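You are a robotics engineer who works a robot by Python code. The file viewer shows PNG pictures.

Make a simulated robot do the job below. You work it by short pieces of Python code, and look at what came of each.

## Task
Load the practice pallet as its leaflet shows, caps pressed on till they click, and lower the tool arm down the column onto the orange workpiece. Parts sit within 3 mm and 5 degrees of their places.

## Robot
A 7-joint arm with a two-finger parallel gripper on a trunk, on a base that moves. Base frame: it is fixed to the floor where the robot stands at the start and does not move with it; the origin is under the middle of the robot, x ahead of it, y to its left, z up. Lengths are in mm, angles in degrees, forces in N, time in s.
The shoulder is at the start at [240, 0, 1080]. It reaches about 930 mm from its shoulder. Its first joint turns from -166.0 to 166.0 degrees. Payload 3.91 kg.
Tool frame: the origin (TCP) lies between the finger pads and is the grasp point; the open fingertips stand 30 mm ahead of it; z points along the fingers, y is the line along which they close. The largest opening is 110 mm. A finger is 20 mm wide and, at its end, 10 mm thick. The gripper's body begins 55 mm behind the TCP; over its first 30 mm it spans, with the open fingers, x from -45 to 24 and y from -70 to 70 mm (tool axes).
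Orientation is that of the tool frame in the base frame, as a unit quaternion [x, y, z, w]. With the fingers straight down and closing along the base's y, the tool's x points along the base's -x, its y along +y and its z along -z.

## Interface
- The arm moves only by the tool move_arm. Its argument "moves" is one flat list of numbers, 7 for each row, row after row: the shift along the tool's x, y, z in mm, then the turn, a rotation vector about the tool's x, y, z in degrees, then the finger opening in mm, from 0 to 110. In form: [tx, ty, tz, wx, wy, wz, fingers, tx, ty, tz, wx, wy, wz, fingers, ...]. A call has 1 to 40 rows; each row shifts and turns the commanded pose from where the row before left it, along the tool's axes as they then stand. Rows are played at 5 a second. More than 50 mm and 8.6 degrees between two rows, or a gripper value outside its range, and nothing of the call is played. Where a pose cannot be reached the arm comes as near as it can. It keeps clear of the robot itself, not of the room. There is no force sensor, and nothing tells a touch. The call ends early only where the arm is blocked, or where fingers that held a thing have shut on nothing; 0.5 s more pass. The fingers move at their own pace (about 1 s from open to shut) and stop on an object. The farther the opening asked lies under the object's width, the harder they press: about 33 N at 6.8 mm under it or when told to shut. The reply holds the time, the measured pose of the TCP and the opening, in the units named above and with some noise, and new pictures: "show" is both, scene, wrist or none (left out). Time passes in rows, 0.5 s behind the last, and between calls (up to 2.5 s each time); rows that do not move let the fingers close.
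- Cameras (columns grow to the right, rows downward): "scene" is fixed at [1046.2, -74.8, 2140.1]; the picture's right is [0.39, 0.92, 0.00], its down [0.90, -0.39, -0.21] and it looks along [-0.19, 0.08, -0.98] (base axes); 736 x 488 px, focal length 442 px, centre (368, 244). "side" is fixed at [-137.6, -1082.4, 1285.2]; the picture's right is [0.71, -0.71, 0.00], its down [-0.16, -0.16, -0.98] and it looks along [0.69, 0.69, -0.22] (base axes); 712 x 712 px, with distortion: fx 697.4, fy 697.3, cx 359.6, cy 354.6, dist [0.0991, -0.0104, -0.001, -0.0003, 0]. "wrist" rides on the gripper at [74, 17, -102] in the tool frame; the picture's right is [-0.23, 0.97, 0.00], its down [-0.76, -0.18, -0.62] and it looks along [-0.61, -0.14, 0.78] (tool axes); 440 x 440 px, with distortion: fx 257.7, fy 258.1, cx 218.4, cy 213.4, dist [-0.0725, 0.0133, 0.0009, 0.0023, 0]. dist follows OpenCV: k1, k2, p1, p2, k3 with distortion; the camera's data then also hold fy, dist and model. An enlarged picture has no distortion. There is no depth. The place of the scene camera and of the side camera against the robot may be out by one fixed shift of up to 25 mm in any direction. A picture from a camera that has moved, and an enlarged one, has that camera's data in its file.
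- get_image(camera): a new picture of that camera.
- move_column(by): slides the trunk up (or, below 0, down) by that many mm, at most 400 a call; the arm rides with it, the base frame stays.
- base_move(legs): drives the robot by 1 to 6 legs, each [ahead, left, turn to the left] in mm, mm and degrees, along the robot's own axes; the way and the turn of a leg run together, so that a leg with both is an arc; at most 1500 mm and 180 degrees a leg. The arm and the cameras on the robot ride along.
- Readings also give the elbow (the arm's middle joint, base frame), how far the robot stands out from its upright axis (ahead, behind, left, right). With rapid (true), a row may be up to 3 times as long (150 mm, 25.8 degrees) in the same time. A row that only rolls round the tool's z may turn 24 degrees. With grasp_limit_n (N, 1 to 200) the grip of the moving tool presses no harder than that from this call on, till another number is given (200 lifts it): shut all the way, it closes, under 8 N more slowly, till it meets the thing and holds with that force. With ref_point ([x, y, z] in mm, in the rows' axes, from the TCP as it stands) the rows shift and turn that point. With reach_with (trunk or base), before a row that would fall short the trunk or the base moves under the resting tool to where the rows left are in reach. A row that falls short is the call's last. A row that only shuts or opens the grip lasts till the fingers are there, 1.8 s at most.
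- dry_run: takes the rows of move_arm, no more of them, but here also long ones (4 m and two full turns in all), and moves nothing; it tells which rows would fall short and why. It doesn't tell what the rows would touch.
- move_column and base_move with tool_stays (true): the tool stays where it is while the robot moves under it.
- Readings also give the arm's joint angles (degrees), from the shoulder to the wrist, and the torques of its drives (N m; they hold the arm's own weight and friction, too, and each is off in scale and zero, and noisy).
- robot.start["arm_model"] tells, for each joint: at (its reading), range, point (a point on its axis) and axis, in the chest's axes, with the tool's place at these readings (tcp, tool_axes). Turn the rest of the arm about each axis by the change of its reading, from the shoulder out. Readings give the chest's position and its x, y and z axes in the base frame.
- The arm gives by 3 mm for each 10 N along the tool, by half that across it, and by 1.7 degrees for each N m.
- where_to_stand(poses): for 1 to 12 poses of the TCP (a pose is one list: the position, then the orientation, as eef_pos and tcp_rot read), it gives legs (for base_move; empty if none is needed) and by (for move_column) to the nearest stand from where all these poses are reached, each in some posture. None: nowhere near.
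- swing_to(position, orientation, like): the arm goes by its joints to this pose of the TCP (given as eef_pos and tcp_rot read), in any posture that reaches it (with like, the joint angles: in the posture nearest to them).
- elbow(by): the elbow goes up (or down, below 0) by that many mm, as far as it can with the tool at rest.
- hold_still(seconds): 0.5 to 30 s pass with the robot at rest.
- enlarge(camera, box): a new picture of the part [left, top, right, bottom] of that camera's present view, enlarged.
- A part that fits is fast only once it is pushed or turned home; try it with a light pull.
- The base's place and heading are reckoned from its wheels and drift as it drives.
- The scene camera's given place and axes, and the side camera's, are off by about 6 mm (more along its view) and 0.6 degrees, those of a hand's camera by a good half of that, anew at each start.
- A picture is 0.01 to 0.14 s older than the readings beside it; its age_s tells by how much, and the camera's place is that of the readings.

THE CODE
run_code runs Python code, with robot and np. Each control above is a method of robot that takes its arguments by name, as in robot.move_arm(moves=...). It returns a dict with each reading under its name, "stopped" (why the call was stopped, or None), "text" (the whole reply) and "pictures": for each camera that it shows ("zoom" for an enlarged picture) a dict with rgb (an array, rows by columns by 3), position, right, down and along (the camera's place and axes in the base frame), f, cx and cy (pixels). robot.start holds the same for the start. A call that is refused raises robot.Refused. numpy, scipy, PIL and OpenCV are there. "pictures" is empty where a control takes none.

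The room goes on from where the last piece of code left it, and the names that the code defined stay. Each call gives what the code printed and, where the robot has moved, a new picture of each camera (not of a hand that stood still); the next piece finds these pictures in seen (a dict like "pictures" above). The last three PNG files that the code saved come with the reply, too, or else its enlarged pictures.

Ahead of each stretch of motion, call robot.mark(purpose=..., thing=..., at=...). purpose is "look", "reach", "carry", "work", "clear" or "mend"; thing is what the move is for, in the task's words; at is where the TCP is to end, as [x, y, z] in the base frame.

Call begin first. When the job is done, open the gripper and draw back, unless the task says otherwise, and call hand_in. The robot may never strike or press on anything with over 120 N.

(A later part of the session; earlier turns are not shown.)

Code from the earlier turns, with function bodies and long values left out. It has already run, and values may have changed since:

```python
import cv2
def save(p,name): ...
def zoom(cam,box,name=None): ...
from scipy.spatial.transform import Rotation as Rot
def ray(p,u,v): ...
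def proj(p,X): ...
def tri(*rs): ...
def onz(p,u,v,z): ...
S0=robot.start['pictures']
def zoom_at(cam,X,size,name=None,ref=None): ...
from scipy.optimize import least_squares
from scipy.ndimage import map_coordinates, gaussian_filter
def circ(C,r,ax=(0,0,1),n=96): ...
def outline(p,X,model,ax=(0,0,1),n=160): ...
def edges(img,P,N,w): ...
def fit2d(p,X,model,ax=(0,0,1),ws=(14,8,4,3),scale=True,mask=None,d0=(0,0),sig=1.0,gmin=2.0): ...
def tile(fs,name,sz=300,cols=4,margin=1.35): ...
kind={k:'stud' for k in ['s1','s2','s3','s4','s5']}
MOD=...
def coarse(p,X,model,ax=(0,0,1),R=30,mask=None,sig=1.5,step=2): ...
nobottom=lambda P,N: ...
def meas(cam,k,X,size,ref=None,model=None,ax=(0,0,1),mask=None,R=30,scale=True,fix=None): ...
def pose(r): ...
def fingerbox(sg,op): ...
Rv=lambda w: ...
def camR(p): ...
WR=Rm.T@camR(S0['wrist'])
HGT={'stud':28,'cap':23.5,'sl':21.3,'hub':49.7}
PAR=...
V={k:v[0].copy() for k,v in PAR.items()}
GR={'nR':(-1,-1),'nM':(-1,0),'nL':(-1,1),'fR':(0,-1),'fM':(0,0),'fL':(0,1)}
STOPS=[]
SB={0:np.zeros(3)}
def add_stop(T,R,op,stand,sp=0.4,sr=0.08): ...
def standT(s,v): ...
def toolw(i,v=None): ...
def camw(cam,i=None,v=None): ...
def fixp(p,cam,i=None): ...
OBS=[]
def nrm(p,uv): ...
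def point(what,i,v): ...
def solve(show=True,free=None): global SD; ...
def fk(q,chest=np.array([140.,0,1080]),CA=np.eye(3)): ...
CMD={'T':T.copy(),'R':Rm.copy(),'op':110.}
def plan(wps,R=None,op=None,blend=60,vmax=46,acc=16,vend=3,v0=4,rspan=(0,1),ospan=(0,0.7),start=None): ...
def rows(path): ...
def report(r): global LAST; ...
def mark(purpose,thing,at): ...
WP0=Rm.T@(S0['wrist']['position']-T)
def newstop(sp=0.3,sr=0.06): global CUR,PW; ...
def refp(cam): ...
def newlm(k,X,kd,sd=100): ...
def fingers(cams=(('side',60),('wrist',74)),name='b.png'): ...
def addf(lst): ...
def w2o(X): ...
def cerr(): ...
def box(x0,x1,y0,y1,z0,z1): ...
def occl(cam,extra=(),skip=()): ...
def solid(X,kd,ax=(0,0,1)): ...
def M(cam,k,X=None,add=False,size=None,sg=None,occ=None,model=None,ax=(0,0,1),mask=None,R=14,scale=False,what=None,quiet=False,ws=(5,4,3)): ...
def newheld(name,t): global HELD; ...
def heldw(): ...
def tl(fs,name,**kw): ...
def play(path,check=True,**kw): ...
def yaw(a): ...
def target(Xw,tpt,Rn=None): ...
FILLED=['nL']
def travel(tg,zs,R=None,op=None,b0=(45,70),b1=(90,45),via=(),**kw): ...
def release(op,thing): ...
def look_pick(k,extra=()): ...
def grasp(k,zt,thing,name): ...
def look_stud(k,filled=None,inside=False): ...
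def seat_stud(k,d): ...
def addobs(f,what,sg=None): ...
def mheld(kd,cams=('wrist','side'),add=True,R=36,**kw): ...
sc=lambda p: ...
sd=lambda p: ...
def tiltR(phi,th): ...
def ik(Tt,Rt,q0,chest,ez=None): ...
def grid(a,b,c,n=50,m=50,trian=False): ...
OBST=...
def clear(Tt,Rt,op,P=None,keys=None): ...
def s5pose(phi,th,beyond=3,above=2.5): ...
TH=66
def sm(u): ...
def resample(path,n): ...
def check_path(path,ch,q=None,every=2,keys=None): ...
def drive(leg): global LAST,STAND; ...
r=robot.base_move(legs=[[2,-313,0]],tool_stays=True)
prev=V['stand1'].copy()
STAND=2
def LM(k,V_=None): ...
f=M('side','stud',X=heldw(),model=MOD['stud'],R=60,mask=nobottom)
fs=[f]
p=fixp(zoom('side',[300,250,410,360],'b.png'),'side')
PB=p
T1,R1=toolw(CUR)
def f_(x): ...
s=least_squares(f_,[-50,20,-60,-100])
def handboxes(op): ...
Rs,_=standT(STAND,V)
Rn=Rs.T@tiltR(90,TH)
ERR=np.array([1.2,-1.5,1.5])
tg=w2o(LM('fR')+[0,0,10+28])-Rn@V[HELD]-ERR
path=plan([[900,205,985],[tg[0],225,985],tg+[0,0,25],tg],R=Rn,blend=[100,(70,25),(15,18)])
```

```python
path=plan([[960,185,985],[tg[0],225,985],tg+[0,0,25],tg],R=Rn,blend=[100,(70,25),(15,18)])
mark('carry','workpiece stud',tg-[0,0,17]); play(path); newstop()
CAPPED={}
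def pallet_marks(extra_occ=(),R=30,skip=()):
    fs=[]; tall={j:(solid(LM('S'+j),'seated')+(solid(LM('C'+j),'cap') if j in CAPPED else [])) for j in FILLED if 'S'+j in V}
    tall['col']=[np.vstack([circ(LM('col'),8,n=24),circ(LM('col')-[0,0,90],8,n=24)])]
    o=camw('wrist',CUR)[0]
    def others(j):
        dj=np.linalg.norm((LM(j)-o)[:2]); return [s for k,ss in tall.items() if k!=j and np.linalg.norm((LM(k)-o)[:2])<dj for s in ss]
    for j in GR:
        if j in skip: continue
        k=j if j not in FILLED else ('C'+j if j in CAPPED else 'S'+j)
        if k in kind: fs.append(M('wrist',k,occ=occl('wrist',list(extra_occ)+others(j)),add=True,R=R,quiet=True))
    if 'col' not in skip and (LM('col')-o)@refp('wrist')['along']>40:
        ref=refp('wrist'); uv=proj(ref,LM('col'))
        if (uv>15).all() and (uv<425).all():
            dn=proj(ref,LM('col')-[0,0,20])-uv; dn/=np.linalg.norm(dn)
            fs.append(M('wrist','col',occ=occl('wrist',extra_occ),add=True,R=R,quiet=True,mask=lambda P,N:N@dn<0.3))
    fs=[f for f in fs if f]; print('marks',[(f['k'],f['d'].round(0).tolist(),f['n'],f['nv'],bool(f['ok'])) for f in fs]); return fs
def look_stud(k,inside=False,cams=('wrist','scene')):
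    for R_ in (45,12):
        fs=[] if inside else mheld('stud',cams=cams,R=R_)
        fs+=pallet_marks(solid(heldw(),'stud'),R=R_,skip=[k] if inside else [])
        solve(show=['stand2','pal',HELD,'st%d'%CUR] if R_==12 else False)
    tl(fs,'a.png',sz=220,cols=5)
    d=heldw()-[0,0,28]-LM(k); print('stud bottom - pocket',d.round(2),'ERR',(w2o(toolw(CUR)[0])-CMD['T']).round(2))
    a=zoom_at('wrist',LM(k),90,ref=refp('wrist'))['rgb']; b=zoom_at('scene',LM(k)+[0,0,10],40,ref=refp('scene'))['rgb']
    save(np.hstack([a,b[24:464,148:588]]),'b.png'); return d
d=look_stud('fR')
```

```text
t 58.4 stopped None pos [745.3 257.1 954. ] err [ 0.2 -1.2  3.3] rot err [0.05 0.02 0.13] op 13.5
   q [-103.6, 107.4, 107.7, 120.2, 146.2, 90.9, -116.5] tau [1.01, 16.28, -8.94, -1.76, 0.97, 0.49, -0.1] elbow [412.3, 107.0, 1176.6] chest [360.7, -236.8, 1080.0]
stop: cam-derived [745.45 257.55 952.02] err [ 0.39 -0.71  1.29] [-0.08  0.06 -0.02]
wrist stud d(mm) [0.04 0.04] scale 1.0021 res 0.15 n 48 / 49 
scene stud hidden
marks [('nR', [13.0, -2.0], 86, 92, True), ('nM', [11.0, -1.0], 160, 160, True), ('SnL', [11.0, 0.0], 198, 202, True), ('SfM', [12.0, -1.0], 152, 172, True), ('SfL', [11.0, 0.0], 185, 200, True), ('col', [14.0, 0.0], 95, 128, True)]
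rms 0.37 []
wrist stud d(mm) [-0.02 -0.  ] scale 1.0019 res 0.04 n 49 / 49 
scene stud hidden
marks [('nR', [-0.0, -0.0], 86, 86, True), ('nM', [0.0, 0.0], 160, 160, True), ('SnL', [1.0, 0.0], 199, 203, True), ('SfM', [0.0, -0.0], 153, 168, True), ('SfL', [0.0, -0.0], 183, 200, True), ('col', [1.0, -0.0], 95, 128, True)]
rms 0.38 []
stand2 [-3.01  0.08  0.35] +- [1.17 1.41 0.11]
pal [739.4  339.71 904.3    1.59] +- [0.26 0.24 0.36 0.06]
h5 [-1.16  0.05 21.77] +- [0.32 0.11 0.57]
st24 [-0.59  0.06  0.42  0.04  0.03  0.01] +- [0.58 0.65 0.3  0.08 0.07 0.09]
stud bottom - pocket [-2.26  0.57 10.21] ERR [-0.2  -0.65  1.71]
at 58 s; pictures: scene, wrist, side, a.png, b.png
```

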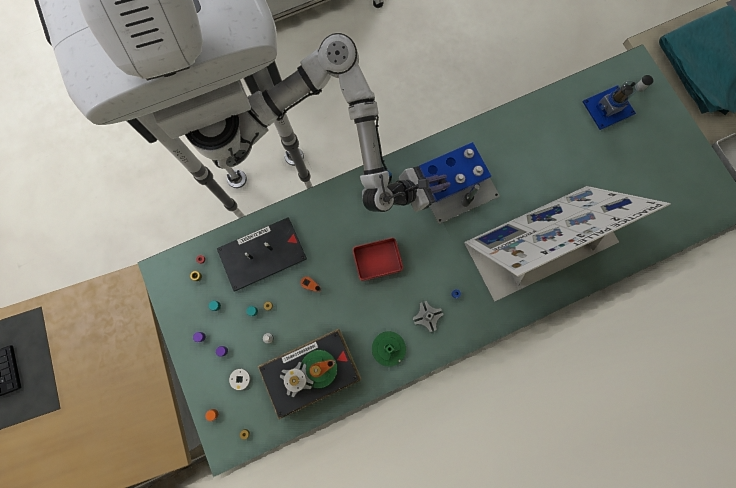

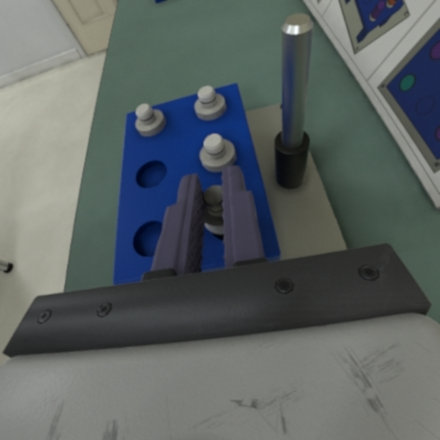

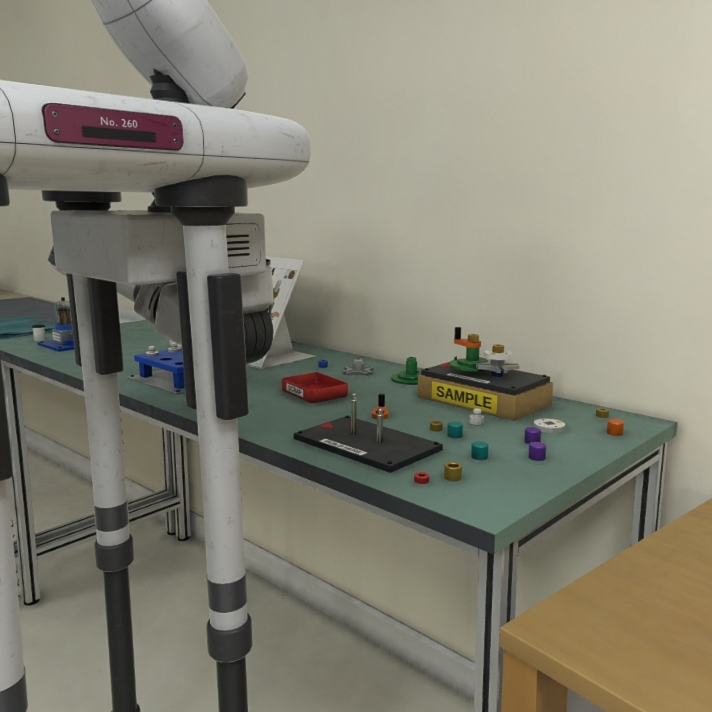

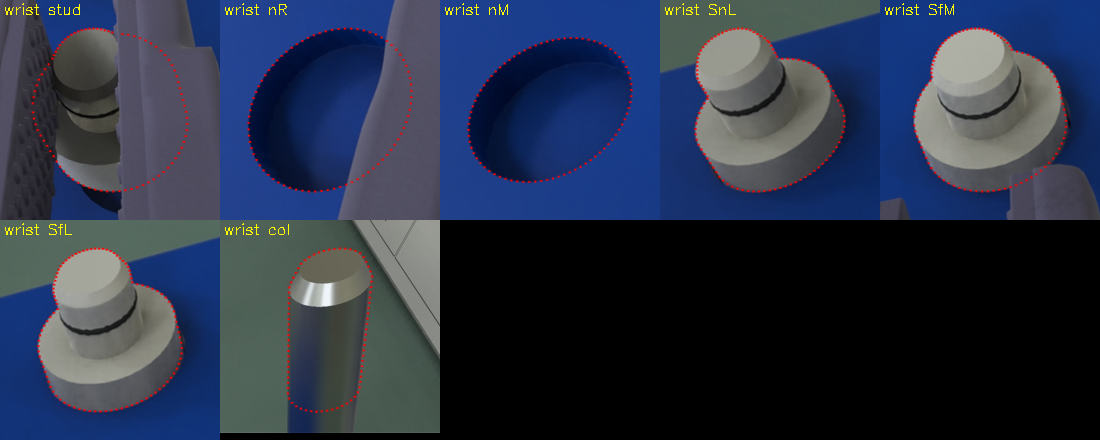

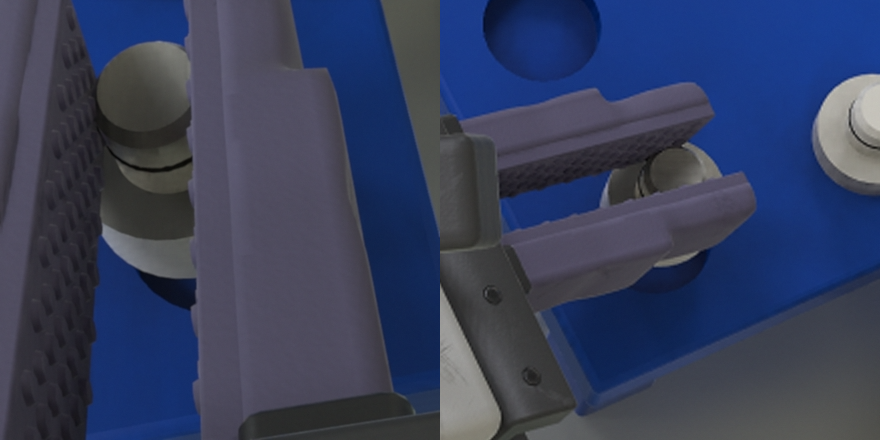

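```python
d=seat_stud('fR',d)
```

```text
t 59.1 stopped None pos [746.9 257.9 945.9] err [-0.4  0.2  3.1] rot err [0.05 0.02 0.13] op 13.5
   q [-102.9, 106.6, 108.5, 119.7, 146.9, 91.1, -116.9] tau [0.96, 16.34, -8.66, -1.73, 1.08, 0.51, -0.09] elbow [416.4, 110.7, 1169.6] chest [360.8, -236.8, 1080.0]
stop: cam-derived [747.39 256.75 944.21] err [ 0.07 -0.93  1.39] [-0.08  0.01  0.02]
wrist stud d(mm) [0. 0.] scale 1.0018 res 0.06 n 49 / 49 
scene stud hidden
marks [('nR', [4.0, 11.0], 111, 115, True), ('nM', [3.0, 11.0], 160, 160, True), ('SnL', [4.0, 11.0], 199, 204, True), ('SfM', [3.0, 12.0], 176, 190, True), ('SfL', [2.0, 12.0], 199, 201, True)]
rms 0.37 []
wrist stud d(mm) [-0.03 -0.  ] scale 1.0009 res 0.18 n 48 / 49 
scene stud hidden
marks [('nR', [-0.0, 0.0], 111, 112, True), ('nM', [-0.0, 0.0], 160, 160, True), ('SnL', [0.0, 0.0], 197, 205, True), ('SfM', [-0.0, 0.0], 170, 190, True), ('SfL', [0.0, 1.0], 190, 201, True)]
rms 0.37 []
stand2 [-3.38  0.8   0.32] +- [0.98 1.11 0.09]
pal [739.39 339.7  904.2    1.59] +- [0.25 0.24 0.35 0.05]
h5 [-1.17  0.05 21.85] +- [0.32 0.11 0.57]
st25 [-0.01  0.56  0.98  0.06  0.02 -0.01] +- [0.47 0.49 0.33 0.08 0.08 0.08]
stud bottom - pocket [0.24 0.73 3.03] ERR [ 0.06 -0.37  2.37]
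t 60.0 stopped None pos [749.  256.3 936.5] err [ 1.9 -0.7  3.9] rot err [0.17 0.04 0.24] op 13.5
   q [-102.4, 105.7, 109.7, 119.4, 148.1, 91.3, -117.6] tau [1.26, 14.6, -7.39, -1.55, 0.59, -0.04, -0.13] elbow [421.6, 109.0, 1164.5] chest [360.5, -237.0, 1080.1]
stop: cam-derived [749.09 256.25 935.66] err [ 2.02 -0.7   3.06] [ 0.08 -0.1   0.03]
marks [('nR', [10.0, -0.0], 159, 160, True), ('nM', [8.0, -1.0], 160, 160, True), ('SnL', [7.0, -2.0], 192, 206, True), ('SfM', [9.0, -2.0], 148, 192, False), ('SfL', [8.0, -4.0], 156, 203, True)]
rms 0.37 []
marks [('nR', [0.0, 0.0], 159, 160, True), ('nM', [0.0, 1.0], 160, 160, True), ('SnL', [0.0, -0.0], 202, 206, True), ('SfM', [0.0, -0.0], 168, 192, True), ('SfL', [0.0, -0.0], 184, 204, True)]
rms 0.37 []
stand2 [-3.87  1.03  0.3 ] +- [0.89 0.98 0.08]
pal [739.39 339.69 904.23   1.59] +- [0.25 0.24 0.34 0.05]
h5 [-1.15  0.05 21.8 ] +- [0.32 0.11 0.56]
st26 [-1.01  0.3  -0.28 -0.03  0.06  0.  ] +- [0.4  0.42 0.31 0.08 0.08 0.07]
stud bottom - pocket [ 0.58  0.09 -6.75] ERR [ 1.   -0.4   2.78]
at 60 s; pictures: scene, wrist, side, a.png, b.png
```

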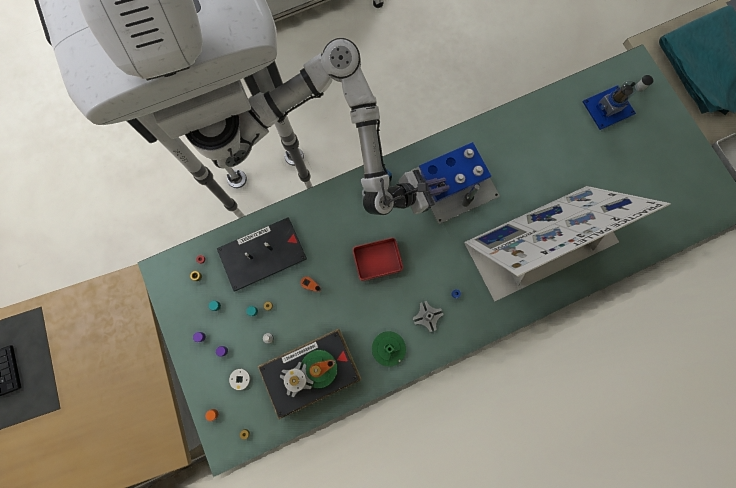

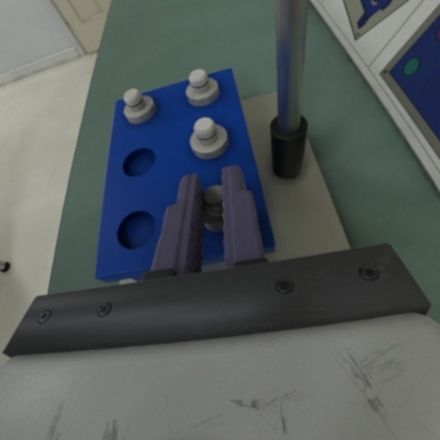

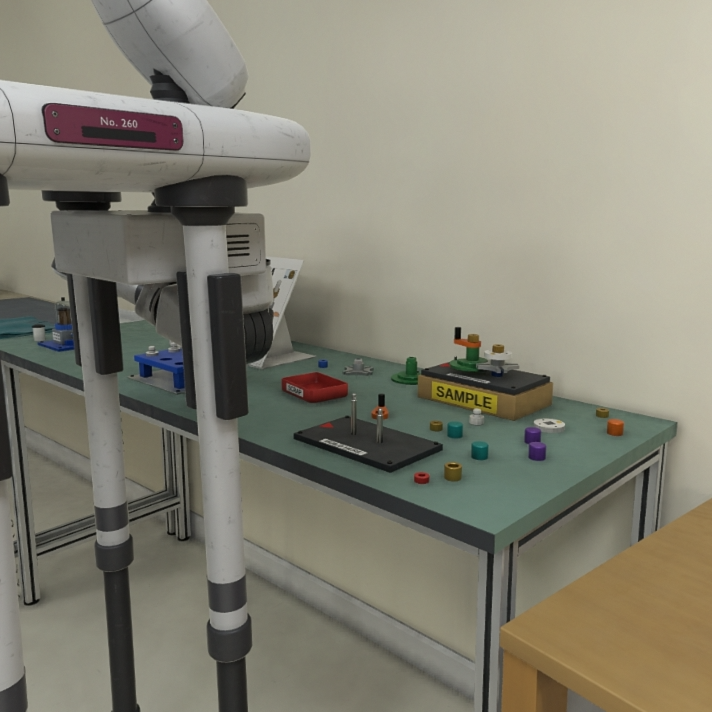

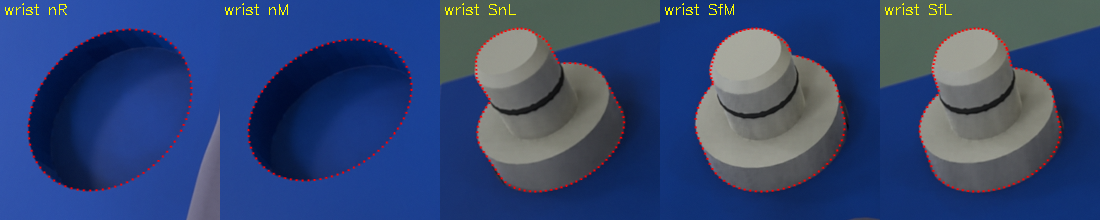

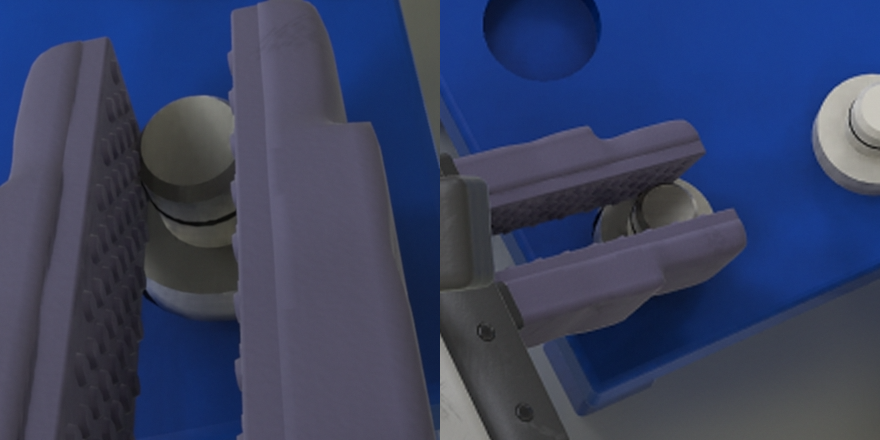

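```python
scn=fixp(S0['scene'],'scene');sdn=fixp(S0['side'],'side'); hp=[]
for a_,b_ in (((331,363),(458,327)),((315.5,370),(473,335)),((294,380),(498,346)),((246,254),(379,408)),((266,244),(353,394)),((317.5,288),(382,395))):
    X,e=tri(ray(scn,*a_),ray(sdn,*b_)); print(X.round(0),np.round(e,1)); hp+= [circ(X-[0,0,z],12,n=10) for z in range(0,60,5)]
OBST['other']=np.vstack(hp)
FILLED.append('fR'); Rs,_=standT(STAND,V); R225=Rs.T@yaw(226.6)
ERR=np.array([1.2,-1.5,1.5]); tg=w2o(LM('s4')+[0,0,45])-ERR
c=CMD['T']; path=plan([c+[0,-15,50],[800,60,1010],[tg[0],tg[1],1000],tg],R=R225,op=36,ospan=(-1,0),blend=[(30,60),100,(110,55)],rspan=(0.07,0.9))
check_path(path+[(tg-[0,0,27],R225,36)],np.array(LAST['chest position']),keys=['col','arm','other','tray'],every=2)
assert min(min(v[0] for k,v in clear(T_,R_,36,keys=['col','arm','other','tray']).items() if k!='table') for T_,R_,_ in path+[(tg-[0,0,27],R225,36)])>20
release(36,'workpiece stud'); mark('reach','workpiece stud',tg-[0,0,27]); play(path)
look_pick('s4',extra=('t2','p2','t1','p1'))
```

```text
[1075. -198. 1000.] [1.4 1.4]
[1075. -240.  988.] [0.1 0.1]
[1076. -301.  973.] [0.4 0.4]
[ 708. -312.  922.] [1.1 1.1]
[ 707. -249.  934.] [0.7 0.7]
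[ 870. -167.  882.] [0.6 0.6]
0 [747. 254. 943.] [-107.   89.   98.  120.  159.  100. -101.] 0.0 {'col': (52, 2, 216), 'arm': (53, 8, 80), 'other': (219, 8, 241), 'tray': (57, 6, 95), 'table': 71}
2 [756. 211. 985.] [-104.   92.   93.  125.  153.  107. -102.] 0.0 {'col': (89, 2, 263), 'arm': (82, 0, 130), 'other': (217, 8, 232), 'tray': (80, 6, 135), 'table': 113}
4 [778. 136. 998.] [ -98.   94.   89.  130.  142.  115. -106.] 0.6 {'col': (163, 2, 323), 'arm': (101, 0, 160), 'other': (202, 8, 208), 'tray': (96, 2, 161), 'table': 125}
6 [ 801.   61. 1006.] [ -91.  100.   85.  132.  124.  115. -111.] 2.2 {'col': (235, 4, 331), 'arm': (121, 4, 189), 'other': (187, 8, 200), 'tray': (94, 2, 202), 'table': 128}
8 [ 826.  -15. 1008.] [ -82.  100.   79.  131.  109.  115. -112.] 0.8 {'col': (308, 4, 308), 'arm': (151, 4, 187), 'other': (154, 6, 211), 'tray': (93, 2, 243), 'table': 126}
10 [ 853.  -89. 1006.] [ -74.  100.   77.  126.   96.  111. -111.] 0.0 {'col': (385, 4, 287), 'arm': (208, 4, 176), 'other': (109, 2, 231), 'tray': (99, 4, 251), 'table': 123}
12 [ 879. -164. 1005.] [ -65.  101.   77.  120.   85.  105. -109.] 0.0 {'col': (452, 0, 283), 'arm': (275, 4, 179), 'other': (89, 2, 232), 'tray': (131, 4, 244), 'table': 122}
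14 [ 906. -239. 1003.] [ -56.  101.   78.  113.   79.   99. -108.] 0.0 {'col': (515, 0, 293), 'arm': (340, 0, 189), 'other': (97, 4, 216), 'tray': (189, 4, 228), 'table': 122}
16 [ 932. -313.  993.] [ -45.  101.   81.  106.   77.   96. -109.] 0.0 {'col': (585, 0, 319), 'arm': (400, 0, 205), 'other': (92, 7, 202), 'tray': (253, 4, 211), 'table': 114}
18 [ 946. -352.  946.] [ -39.   98.   86.  103.   82.   92. -111.] 0.0 {'col': (623, 0, 332), 'arm': (424, 0, 199), 'other': (55, 7, 165), 'tray': (267, 0, 184), 'table': 67}
20 [ 946. -352.  920.] [ -39.   96.   88.  104.   84.   91. -111.] 0.0 {'col': (623, 0, 327), 'arm': (418, 0, 188), 'other': (31, 7, 144), 'tray': (257, 0, 171), 'table': 41}
21 [ 946. -352.  893.] [ -39.   94.   90.  104.   86.   89. -112.] 0.0 {'col': (623, 0, 322), 'arm': (414, 0, 176), 'other': (17, 7, 124), 'tray': (248, 0, 158), 'table': 14}
Traceback (most recent call last):
  File "code45", line 9, in <module>
    assert min(min(v[0] for k,v in clear(T_,R_,36,keys=['col','arm','other','tray']).items() if k!='table') for T_,R_,_ in path+[(tg-[0,0,27],R225,36)])>20
           ^^^^^^^^^^^^^^^^^^^^^^^^^^^^^^^^^^^^^^^^^^^^^^^^^^^^^^^^^^^^^^^^^^^^^^^^^^^^^^^^^^^^^^^^^^^^^^^^^^^^^^^^^^^^^^^^^^^^^^^^^^^^^^^^^^^^^^^^^^^^^^^^
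AssertionError
at 60 s; pictures: none, as the robot has not moved
```

```python
Rn=Rs.T@yaw(252)
path=plan([c+[0,-15,50],[805,60,1005],[tg[0],tg[1],1000],tg],R=Rn,op=36,ospan=(-1,0),blend=[(30,60),100,(110,55)],rspan=(0.03,0.75))
check_path(path+[(tg-[0,0,27],Rn,36)],np.array(LAST['chest position']),keys=['col','arm','other','tray'],every=3)
def minclear(path,keys=('col','arm','other','tray')):
    Rs,ts=standT(STAND,V); return min(min(v[0] for k,v in clear(Rs@T_+ts,Rs@R_,max(o,28),keys=keys).items() if k!='table') for T_,R_,o in path)
assert minclear(path+[(tg-[0,0,27],Rn,36)])>20
release(36,'workpiece stud'); mark('reach','workpiece stud',tg-[0,0,27]); play(path)
look_pick('s4',extra=('t2','p2','t1','p1'))
```

```text
0 [747. 254. 944.] [-107.   89.   98.  120.  159.  100. -101.] 0.0 {'col': (52, 2, 216), 'arm': (53, 8, 80), 'other': (219, 8, 241), 'tray': (57, 6, 95), 'table': 71}
3 [769. 173. 991.] [-101.   93.   90.  127.  144.  111. -104.] 0.0 {'col': (125, 2, 295), 'arm': (88, 0, 157), 'other': (222, 8, 226), 'tray': (92, 6, 156), 'table': 118}
6 [ 805.   61. 1002.] [ -91.   97.   81.  128.  116.  114. -112.] 0.0 {'col': (238, 4, 323), 'arm': (117, 4, 184), 'other': (195, 6, 232), 'tray': (89, 2, 218), 'table': 122}
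9 [ 843.  -51. 1004.] [ -80.  100.   77.  122.   91.  107. -118.] 0.0 {'col': (336, 7, 305), 'arm': (178, 4, 190), 'other': (135, 2, 257), 'tray': (89, 2, 264), 'table': 122}
12 [ 881. -163. 1002.] [ -68.  101.   77.  116.   77.   98. -122.] 0.0 {'col': (418, 7, 286), 'arm': (276, 4, 181), 'other': (89, 4, 225), 'tray': (133, 4, 250), 'table': 122}
15 [ 919. -275. 1000.] [ -51.  101.   79.  109.   76.   96. -131.] 0.0 {'col': (528, 7, 302), 'arm': (371, 0, 196), 'other': (100, 0, 206), 'tray': (229, 4, 221), 'table': 121}
18 [ 946. -352.  947.] [ -39.   98.   86.  103.   82.   92. -136.] 0.0 {'col': (603, 7, 332), 'arm': (428, 0, 199), 'other': (62, 7, 165), 'tray': (254, 7, 185), 'table': 68}
21 [ 946. -352.  893.] [ -39.   94.   90.  104.   86.   89. -137.] 0.0 {'col': (602, 7, 322), 'arm': (419, 0, 176), 'other': (48, 7, 124), 'tray': (227, 7, 158), 'table': 14}
t 60.8 stopped None pos [748.8 256.8 935.3] err [ 1.7 -0.2  2.7] rot err [0.17 0.04 0.24] op 35.6
   q [-102.4, 105.6, 109.8, 119.4, 148.2, 91.3, -117.7] tau [1.49, 15.84, -8.44, -1.72, 1.05, 0.51, -0.1] elbow [421.6, 109.0, 1164.5] chest [360.6, -236.9, 1080.0]
t 65.4 stopped None pos [ 946.5 -352.1  921. ] err [ 0.8 -0.1  1.2] rot err [ 0.16 -0.03 -0.34] op 35.6
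   q [-38.8, 100.6, 91.7, 103.5, 80.3, 86.0, -135.8] tau [0.57, 16.85, -9.66, -1.2, 0.08, -0.08, -0.09] elbow [759.5, -44.3, 1146.9] chest [361.0, -237.1, 1081.3]
stop: cam-derived [ 946.59 -353.3   921.27] err [ 0.85 -1.31  1.5 ] [ 0.06 -0.08 -0.36]
wrist s4 d(mm) [0.26 1.45] scale 0.9965 res 0.23 n 152 / 164 
side s4 d(mm) [0.02 0.25] scale 1.0 res 0.27 n 183 / 225 
wrist t2 d(mm) [0.28 1.62] scale 1.0 res 0.23 n 79 / 83 
wrist p2 hidden
wrist t1 hidden
wrist p1 hidden
rms 0.38 []
s4 [ 943.7  -348.86] +- [0.53 0.49]
zt [848.38] +- [0.35]
st27 [ 0.12  0.58 -0.71  0.01 -0.03 -0.02] +- [0.6  0.53 0.49 0.1  0.1  0.09]
good True top in tool [-1.36  0.31 44.19] ERR [ 0.97 -0.74  0.8 ]
at 65 s; pictures: scene, wrist, side, a.png
```

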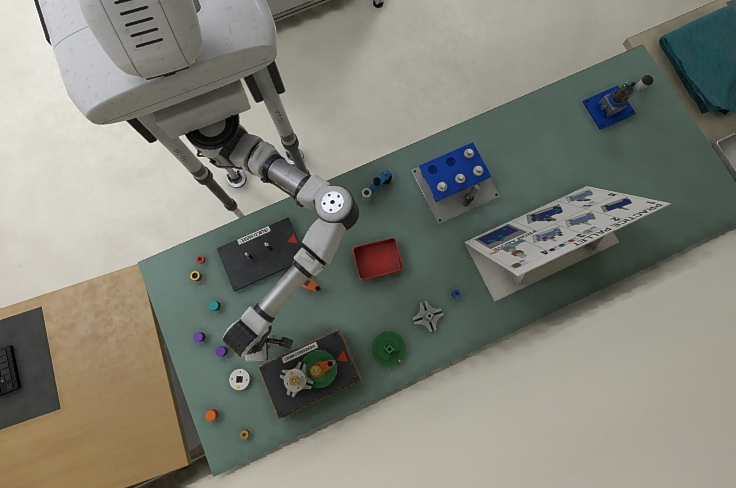

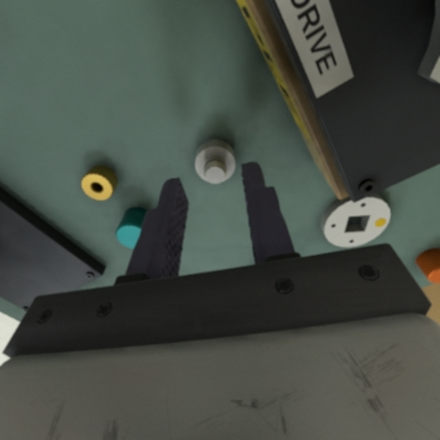

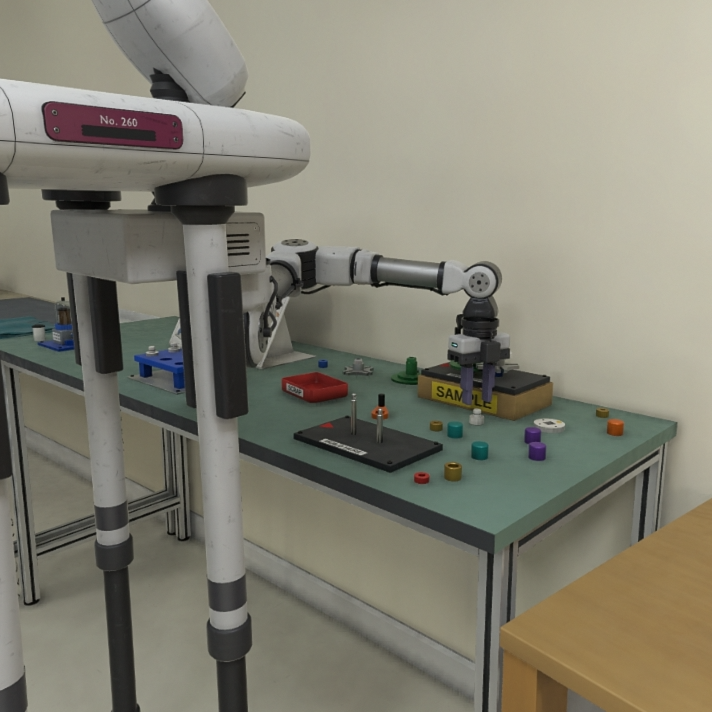

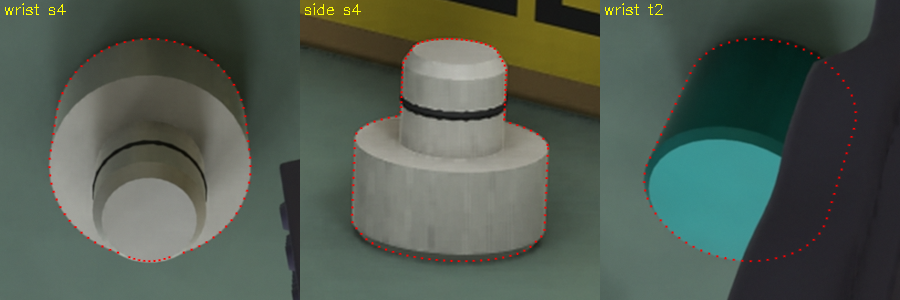

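```python
newlm('SfR',LM('fR')[:2],'seated',sd=2); f0=M('scene','SfR',add=True)
def tipz(add=True,name='b.png'):
    T1,R1=toolw(CUR); op=STOPS[CUR]['op']; ref=refp('side'); xs=1 if (R1.T@(ref['position']-T1))[0]>0 else -1
    p=fixp(zoom_at('side',T1+R1@[0,0,28],60,ref=ref),'side'); rgb=gaussian_filter(p['rgb'].astype(float),(.8,.8,0)); img=np.concatenate([rgb.mean(2,keepdims=True),2*(rgb-rgb.mean(2,keepdims=True))],2); im=p['rgb'].copy(); marks=[]
    for sg in (1,-1):
        C=point(('f',sg,xs),CUR,V); P=proj(p,np.array([C+R1[:,1]*sg*y for y in np.linspace(1.2,3.2,7)])); N=np.tile([0,1.],(7,1))
        t,g=edges(img,P,N,11); dz=np.median(t); mm=np.linalg.norm(C-p['position'])/p['f']; ok=np.median(abs(t-dz))<1 and np.median(g)>3
        print('tip',sg,'dz mm',round(dz*mm,2),ok); marks+=[q+[0,dz] for q in P[::3]]
        if add and ok: OBS[:]=[o for o in OBS if o[:3]!=('side',CUR,('f',sg,xs))]; OBS.append(('side',CUR,('f',sg,xs),nrm(p,proj(p,C)+[0,dz]),np.array([1,1.3/p['f']])))
    im=cv2.resize(im[206:506,156:556],None,fx=2,fy=2,interpolation=cv2.INTER_CUBIC)
    for q in marks: cv2.circle(im,tuple(((q-[156,206])*2).astype(int)),1,(255,0,0),-1)
    save(im,name)
def grasp(k,zt,thing,name,**kw):
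    tp=np.array([0,0,zt]); g=target(LM(k),tp); mark('reach',thing,g)
    play(plan([g],acc=10)+[(g,CMD['R'],0.)],**kw); newstop(); T1,R1=toolw(CUR); t=R1.T@(LM(k)-T1); print('top in tool',t.round(2)); newheld(name,t)
    for R_ in (30,10):
        fs=mheld(kind[k],cams=('wrist','side'),R=R_); tipz(); solve(show=[name,'st%d'%CUR],free=[name,'st%d'%CUR])
    tl(fs,'a.png',margin=1.6); return fs
grasp('s4',18.3,'workpiece stud','h4')
```

```text
scene SfR d(mm) [0.55 0.45] scale 1.0 res 0.26 n 137 / 160 
t 67.2 stopped None pos [ 946.3 -354.   896.4] err [ 0.7 -0.7  2.5] rot err [ 0.13 -0.19 -0.34] op 13.5
   q [-38.5, 98.9, 94.0, 104.0, 82.4, 84.1, -136.4] tau [0.85, 16.97, -9.46, -1.15, 0.05, -0.03, -0.06] elbow [764.7, -45.0, 1133.8] chest [361.0, -237.1, 1081.3]
stop: cam-derived [ 943.43 -354.63  896.46] err [-2.22 -1.29  2.57] [ 0.03 -0.02 -0.4 ]
top in tool [ 1.57  2.86 20.08]
wrist stud d(mm) [-0.    1.23] scale 1.001 res 0.21 n 82 / 90 
side stud d(mm) [ 1.75 -1.28] scale 1.0 res 0.32 n 83 / 106 
tip 1 dz mm 0.12 True
tip -1 dz mm 0.08 True
rms 0.43 []
h4 [ 1.1  -0.07 18.6 ] +- [0.15 0.07 0.2 ]
st28 [ 0.74 -1.1   0.   -0.   -0.   -0.  ] +- [0.6  0.44 0.26 0.1  0.1  0.1 ]
wrist stud d(mm) [-0.02  0.06] scale 0.9943 res 0.25 n 82 / 87 
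side stud d(mm) [ 0.09 -0.06] scale 1.0 res 0.33 n 84 / 100 
tip 1 dz mm -0.21 True
tip -1 dz mm -0.16 True
rms 0.43 []
h4 [ 0.95 -0.09 18.72] +- [0.15 0.07 0.2 ]
st28 [ 0.75 -1.    0.18 -0.01 -0.01 -0.  ] +- [0.6  0.44 0.26 0.1  0.1  0.1 ]
at 67 s; pictures: scene, wrist, side, b.png, a.png
```

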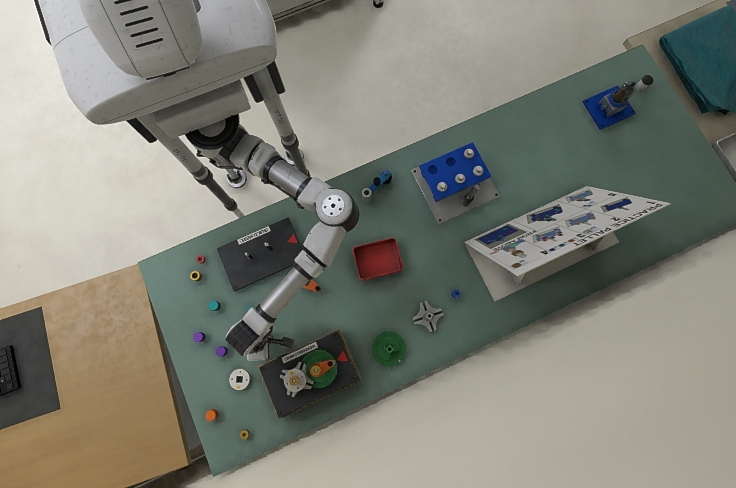

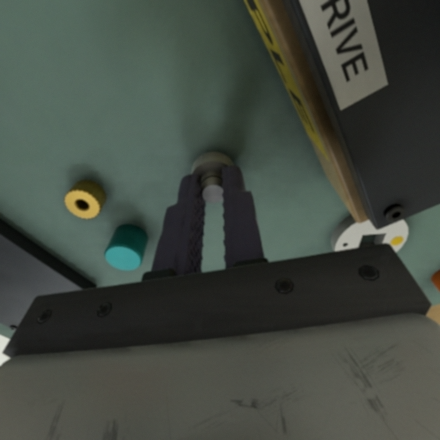

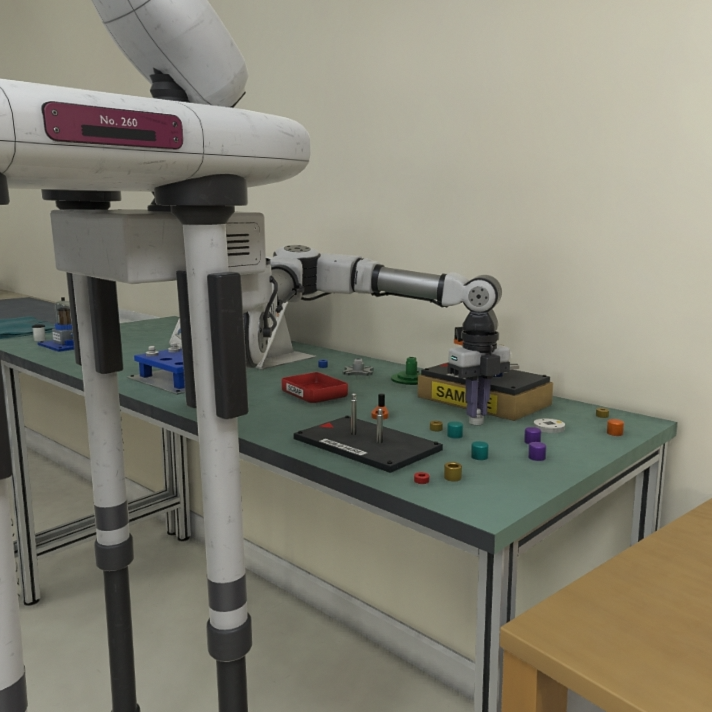

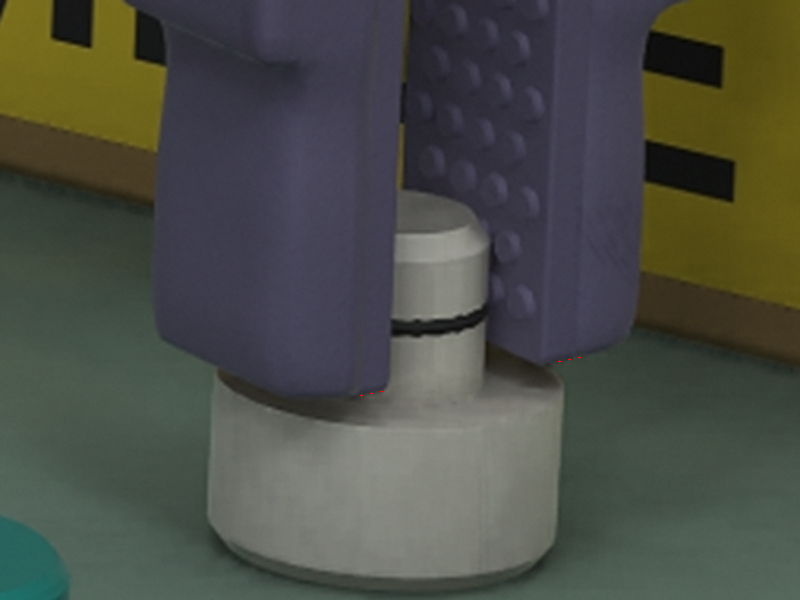

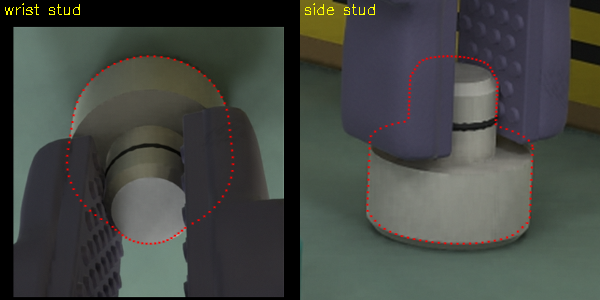

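```python
OBS[:]=[o for o in OBS if o[:3]!=('side',CUR,('h','h4'))]
f=M('side','stud',X=heldw(),model=MOD['stud'],mask=nobottom,occ=[]); print(f['d'])
def newstop(sp=0.75,sr=0.1):
    global CUR,PW
    PW=robot.get_image(camera='wrist')['pictures']['wrist']
    R2=camR(PW)@WR.T; T2=(PW['position']-R2@WP0+np.array(LAST['eef_pos'])-[0,0,0.5])/2
    print('stop',T2.round(2),'err',(T2-CMD['T']).round(2),np.degrees(Rot.from_matrix(R2@CMD['R'].T).as_rotvec()).round(2))
    CUR=add_stop(T2,R2,LAST['opening'],STAND,sp,sr); STOPS[CUR]['cmd']=CMD['T'].copy(); return CUR
ERR=np.array([0.,-0.5,2.2])
tg=w2o(LM('nR')+[0,0,9+28])-R225@V[HELD]-ERR
mark('carry','workpiece stud',tg-[0,0,15])
path=travel(tg,(995,995),R=R225,b0=(65,90),b1=(70,28)); print(minclear(path)); assert minclear(path)>20
play(path); newstop(); d=look_stud('nR',cams=('wrist',))
zoom_at('side',LM('nR')+[0,0,20],50,'c.png',ref=refp('side'))
```

```text
side stud d(mm) [0.09 1.04] scale 1.0 res 0.42 n 100 / 169 BAD
[0.5330013  6.28496356]
46
t 71.6 stopped None pos [688.6 274.  961.4] err [ 1.5 -0.2  3.6] rot err [-0.15  0.06 -0.14] op 13.4
   q [-110.6, 96.2, 83.8, 87.9, 83.9, 96.4, -24.5] tau [0.44, 19.07, -9.79, -0.59, -0.01, -0.11, -0.11] elbow [366.8, 110.6, 1121.4] chest [361.0, -237.0, 1080.8]
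stop [688.01 274.32 961.36] err [0.96 0.16 3.51] [-0.13  0.11 -0.16]
wrist stud d(mm) [-0.   -0.04] scale 0.9941 res 0.21 n 85 / 86 
marks [('nR', [-1.0, 39.0], 0, 81, False), ('nM', [4.0, 11.0], 160, 160, True), ('SnL', [5.0, 11.0], 161, 180, True), ('SfR', [5.0, 5.0], 154, 160, True), ('SfM', [4.0, 12.0], 96, 116, True)]
rms 0.37 []
wrist stud d(mm) [-0.02  0.01] scale 0.9968 res 0.21 n 85 / 86 
marks [('nR', [-0.0, -1.0], 74, 75, True), ('nM', [-0.0, 0.0], 159, 160, True), ('SnL', [1.0, 1.0], 156, 179, True), ('SfR', [0.0, 0.0], 156, 160, True), ('SfM', [0.0, 2.0], 97, 121, True)]
rms 0.37 []
stand2 [-3.62  1.3   0.32] +- [0.6  0.7  0.06]
pal [739.36 339.71 904.35   1.59] +- [0.25 0.24 0.31 0.05]
h4 [ 0.8  -0.1  19.07] +- [0.47 0.12 0.7 ]
st29 [ 0.52  0.66 -0.35 -0.02 -0.02  0.01] +- [0.36 0.4  0.28 0.09 0.09 0.06]
stud bottom - pocket [1.46 1.36 9.58] ERR [1.48 0.83 3.16]
at 72 s; pictures: scene, wrist, side, a.png, b.png, c.png
```

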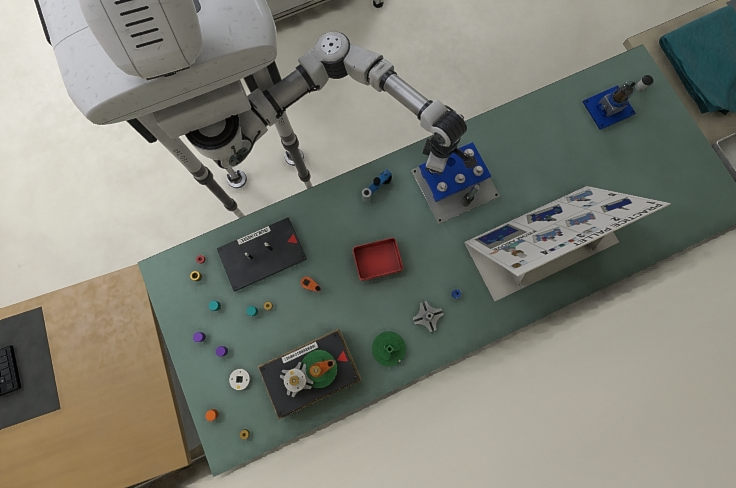

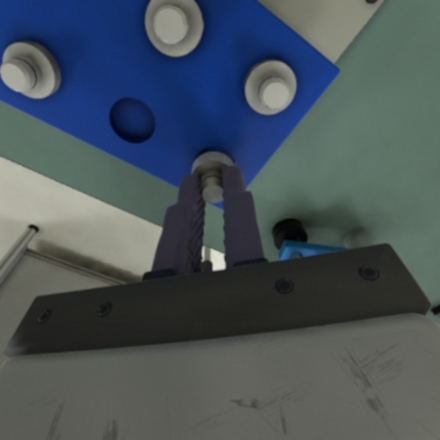

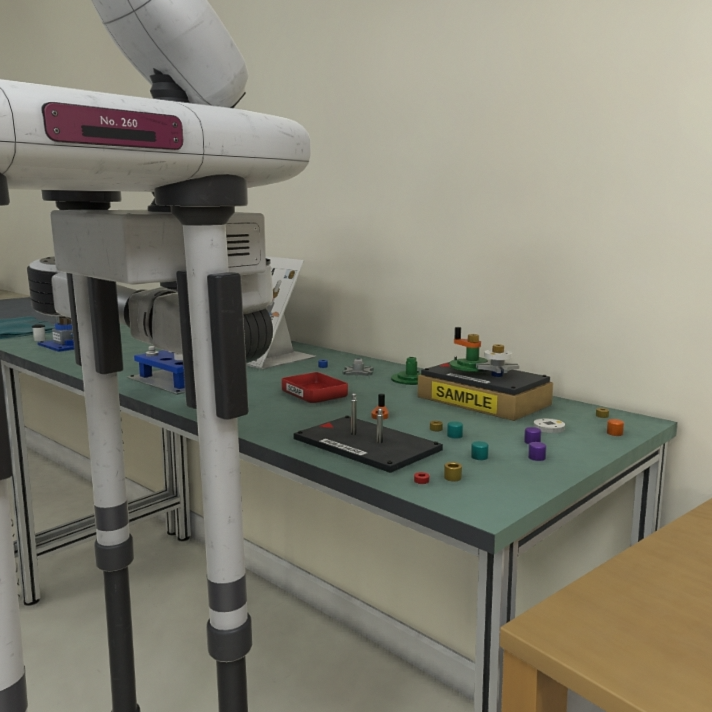

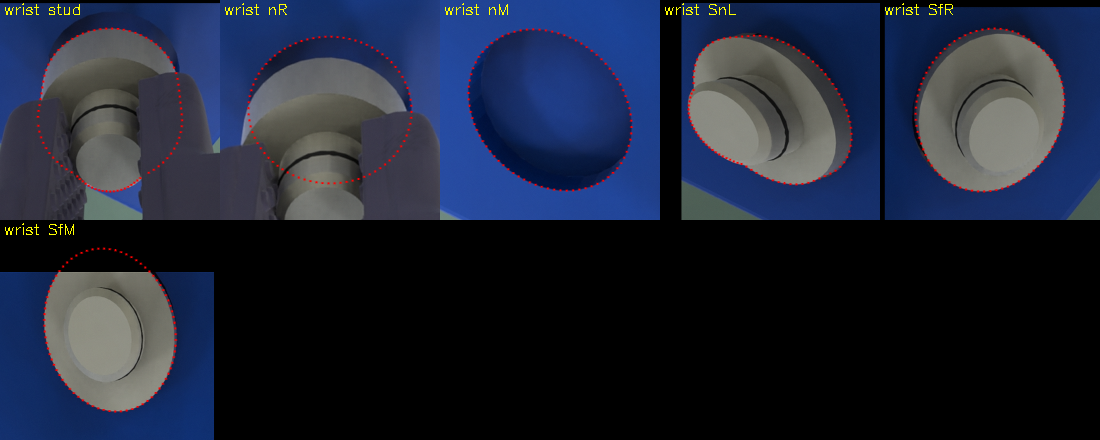

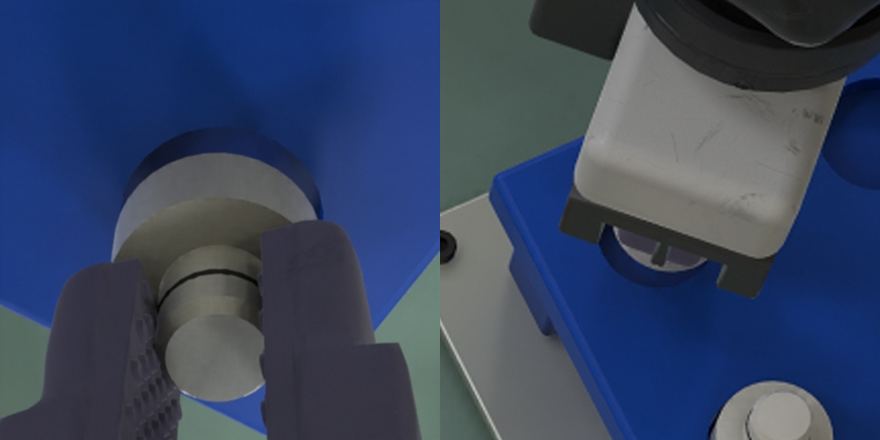

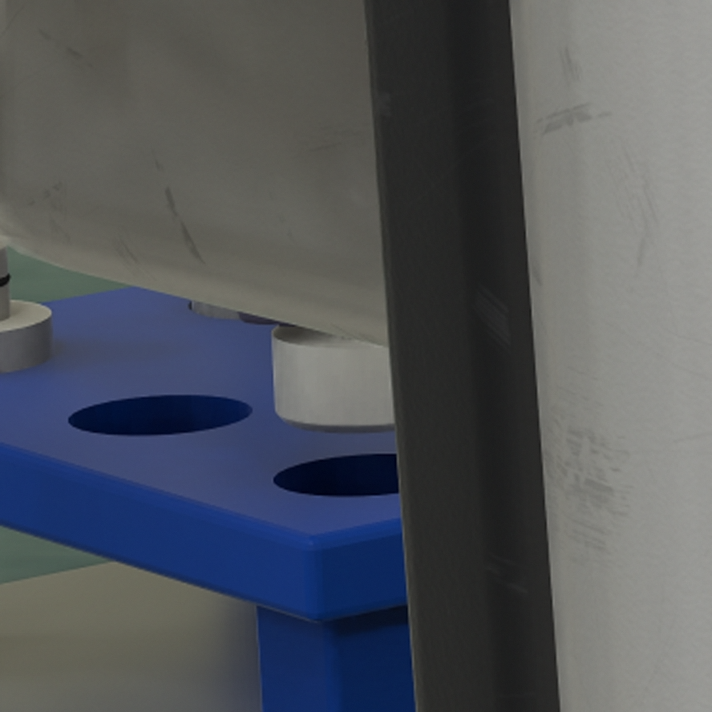

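```python
look_stud.__defaults__=(False,('wrist',))
d=seat_stud('nR',d)
zoom_at('side',LM('nR')+[0,0,20],50,'c.png',ref=refp('side'))
```

```text
t 72.3 stopped None pos [687.3 273.4 954.5] err [1.7 0.6 3.9] rot err [-0.15  0.06 -0.14] op 13.4
   q [-111.0, 95.7, 84.3, 88.9, 84.3, 95.8, -24.9] tau [0.67, 18.71, -9.82, -0.75, 0.04, -0.11, -0.07] elbow [363.7, 107.8, 1117.0] chest [361.0, -237.1, 1080.8]
stop [686.41 272.35 953.9 ] err [ 0.82 -0.45  3.34] [-0.06 -0.04 -0.1 ]
wrist stud d(mm) [-0.02 -0.01] scale 0.9982 res 0.23 n 83 / 86 
marks [('nR', [-3.0, 5.0], 78, 82, True), ('nM', [-3.0, 7.0], 157, 160, True), ('SnL', [-1.0, 7.0], 102, 120, True), ('SfR', [-5.0, 8.0], 156, 160, True), ('SfM', [-3.0, 8.0], 91, 105, True)]
rms 0.36 []
wrist stud d(mm) [-0.02  0.02] scale 0.999 res 0.25 n 84 / 86 
marks [('nR', [-0.0, -0.0], 78, 78, True), ('nM', [0.0, 1.0], 160, 160, True), ('SnL', [1.0, 1.0], 104, 121, True), ('SfR', [-0.0, 1.0], 157, 160, True), ('SfM', [-0.0, 1.0], 87, 108, True)]
rms 0.36 []
stand2 [-3.58  1.39  0.31] +- [0.58 0.66 0.06]
pal [739.35 339.71 904.36   1.59] +- [0.25 0.23 0.3  0.05]
h4 [ 0.81 -0.1  19.09] +- [0.47 0.12 0.7 ]
st30 [ 0.64  0.04 -0.03 -0.01  0.   -0.02] +- [0.32 0.36 0.26 0.08 0.09 0.06]
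stud bottom - pocket [ 0.16 -1.19  2.41] ERR [ 1.46 -0.41  3.31]
t 73.2 stopped None pos [686.4 273.1 944.9] err [ 1.  -0.9  4. ] rot err [-0.17 -0.2  -0.14] op 13.4
   q [-111.1, 94.9, 84.9, 88.9, 84.9, 95.1, -24.6] tau [-0.36, 17.72, -8.5, -0.62, 0.31, 0.2, -0.04] elbow [367.7, 111.0, 1114.0] chest [361.0, -237.3, 1080.9]
stop [685.76 272.93 945.21] err [ 0.33 -1.06  4.26] [-0.23 -0.14 -0.07]
marks [('nM', [8.0, 10.0], 116, 160, True), ('SnL', [10.0, 11.0], 95, 99, True), ('SfR', [3.0, 11.0], 129, 160, True), ('SfM', [6.0, 12.0], 98, 102, True)]
rms 0.37 []
marks [('nM', [1.0, 1.0], 160, 160, True), ('SnL', [3.0, 2.0], 96, 102, True), ('SfR', [-0.0, 2.0], 156, 160, True), ('SfM', [1.0, 3.0], 84, 106, True)]
rms 0.36 []
stand2 [-3.61  1.65  0.3 ] +- [0.57 0.63 0.05]
pal [739.33 339.68 904.43   1.59] +- [0.25 0.23 0.3  0.05]
h4 [ 0.81 -0.1  19.06] +- [0.47 0.12 0.7 ]
st31 [ 0.54  0.86  0.14  0.03  0.   -0.04] +- [0.3  0.32 0.25 0.08 0.08 0.05]
stud bottom - pocket [-0.47  0.35 -6.14] ERR [ 0.87 -0.21  4.4 ]
at 73 s; pictures: scene, wrist, side, a.png, b.png, c.png
```

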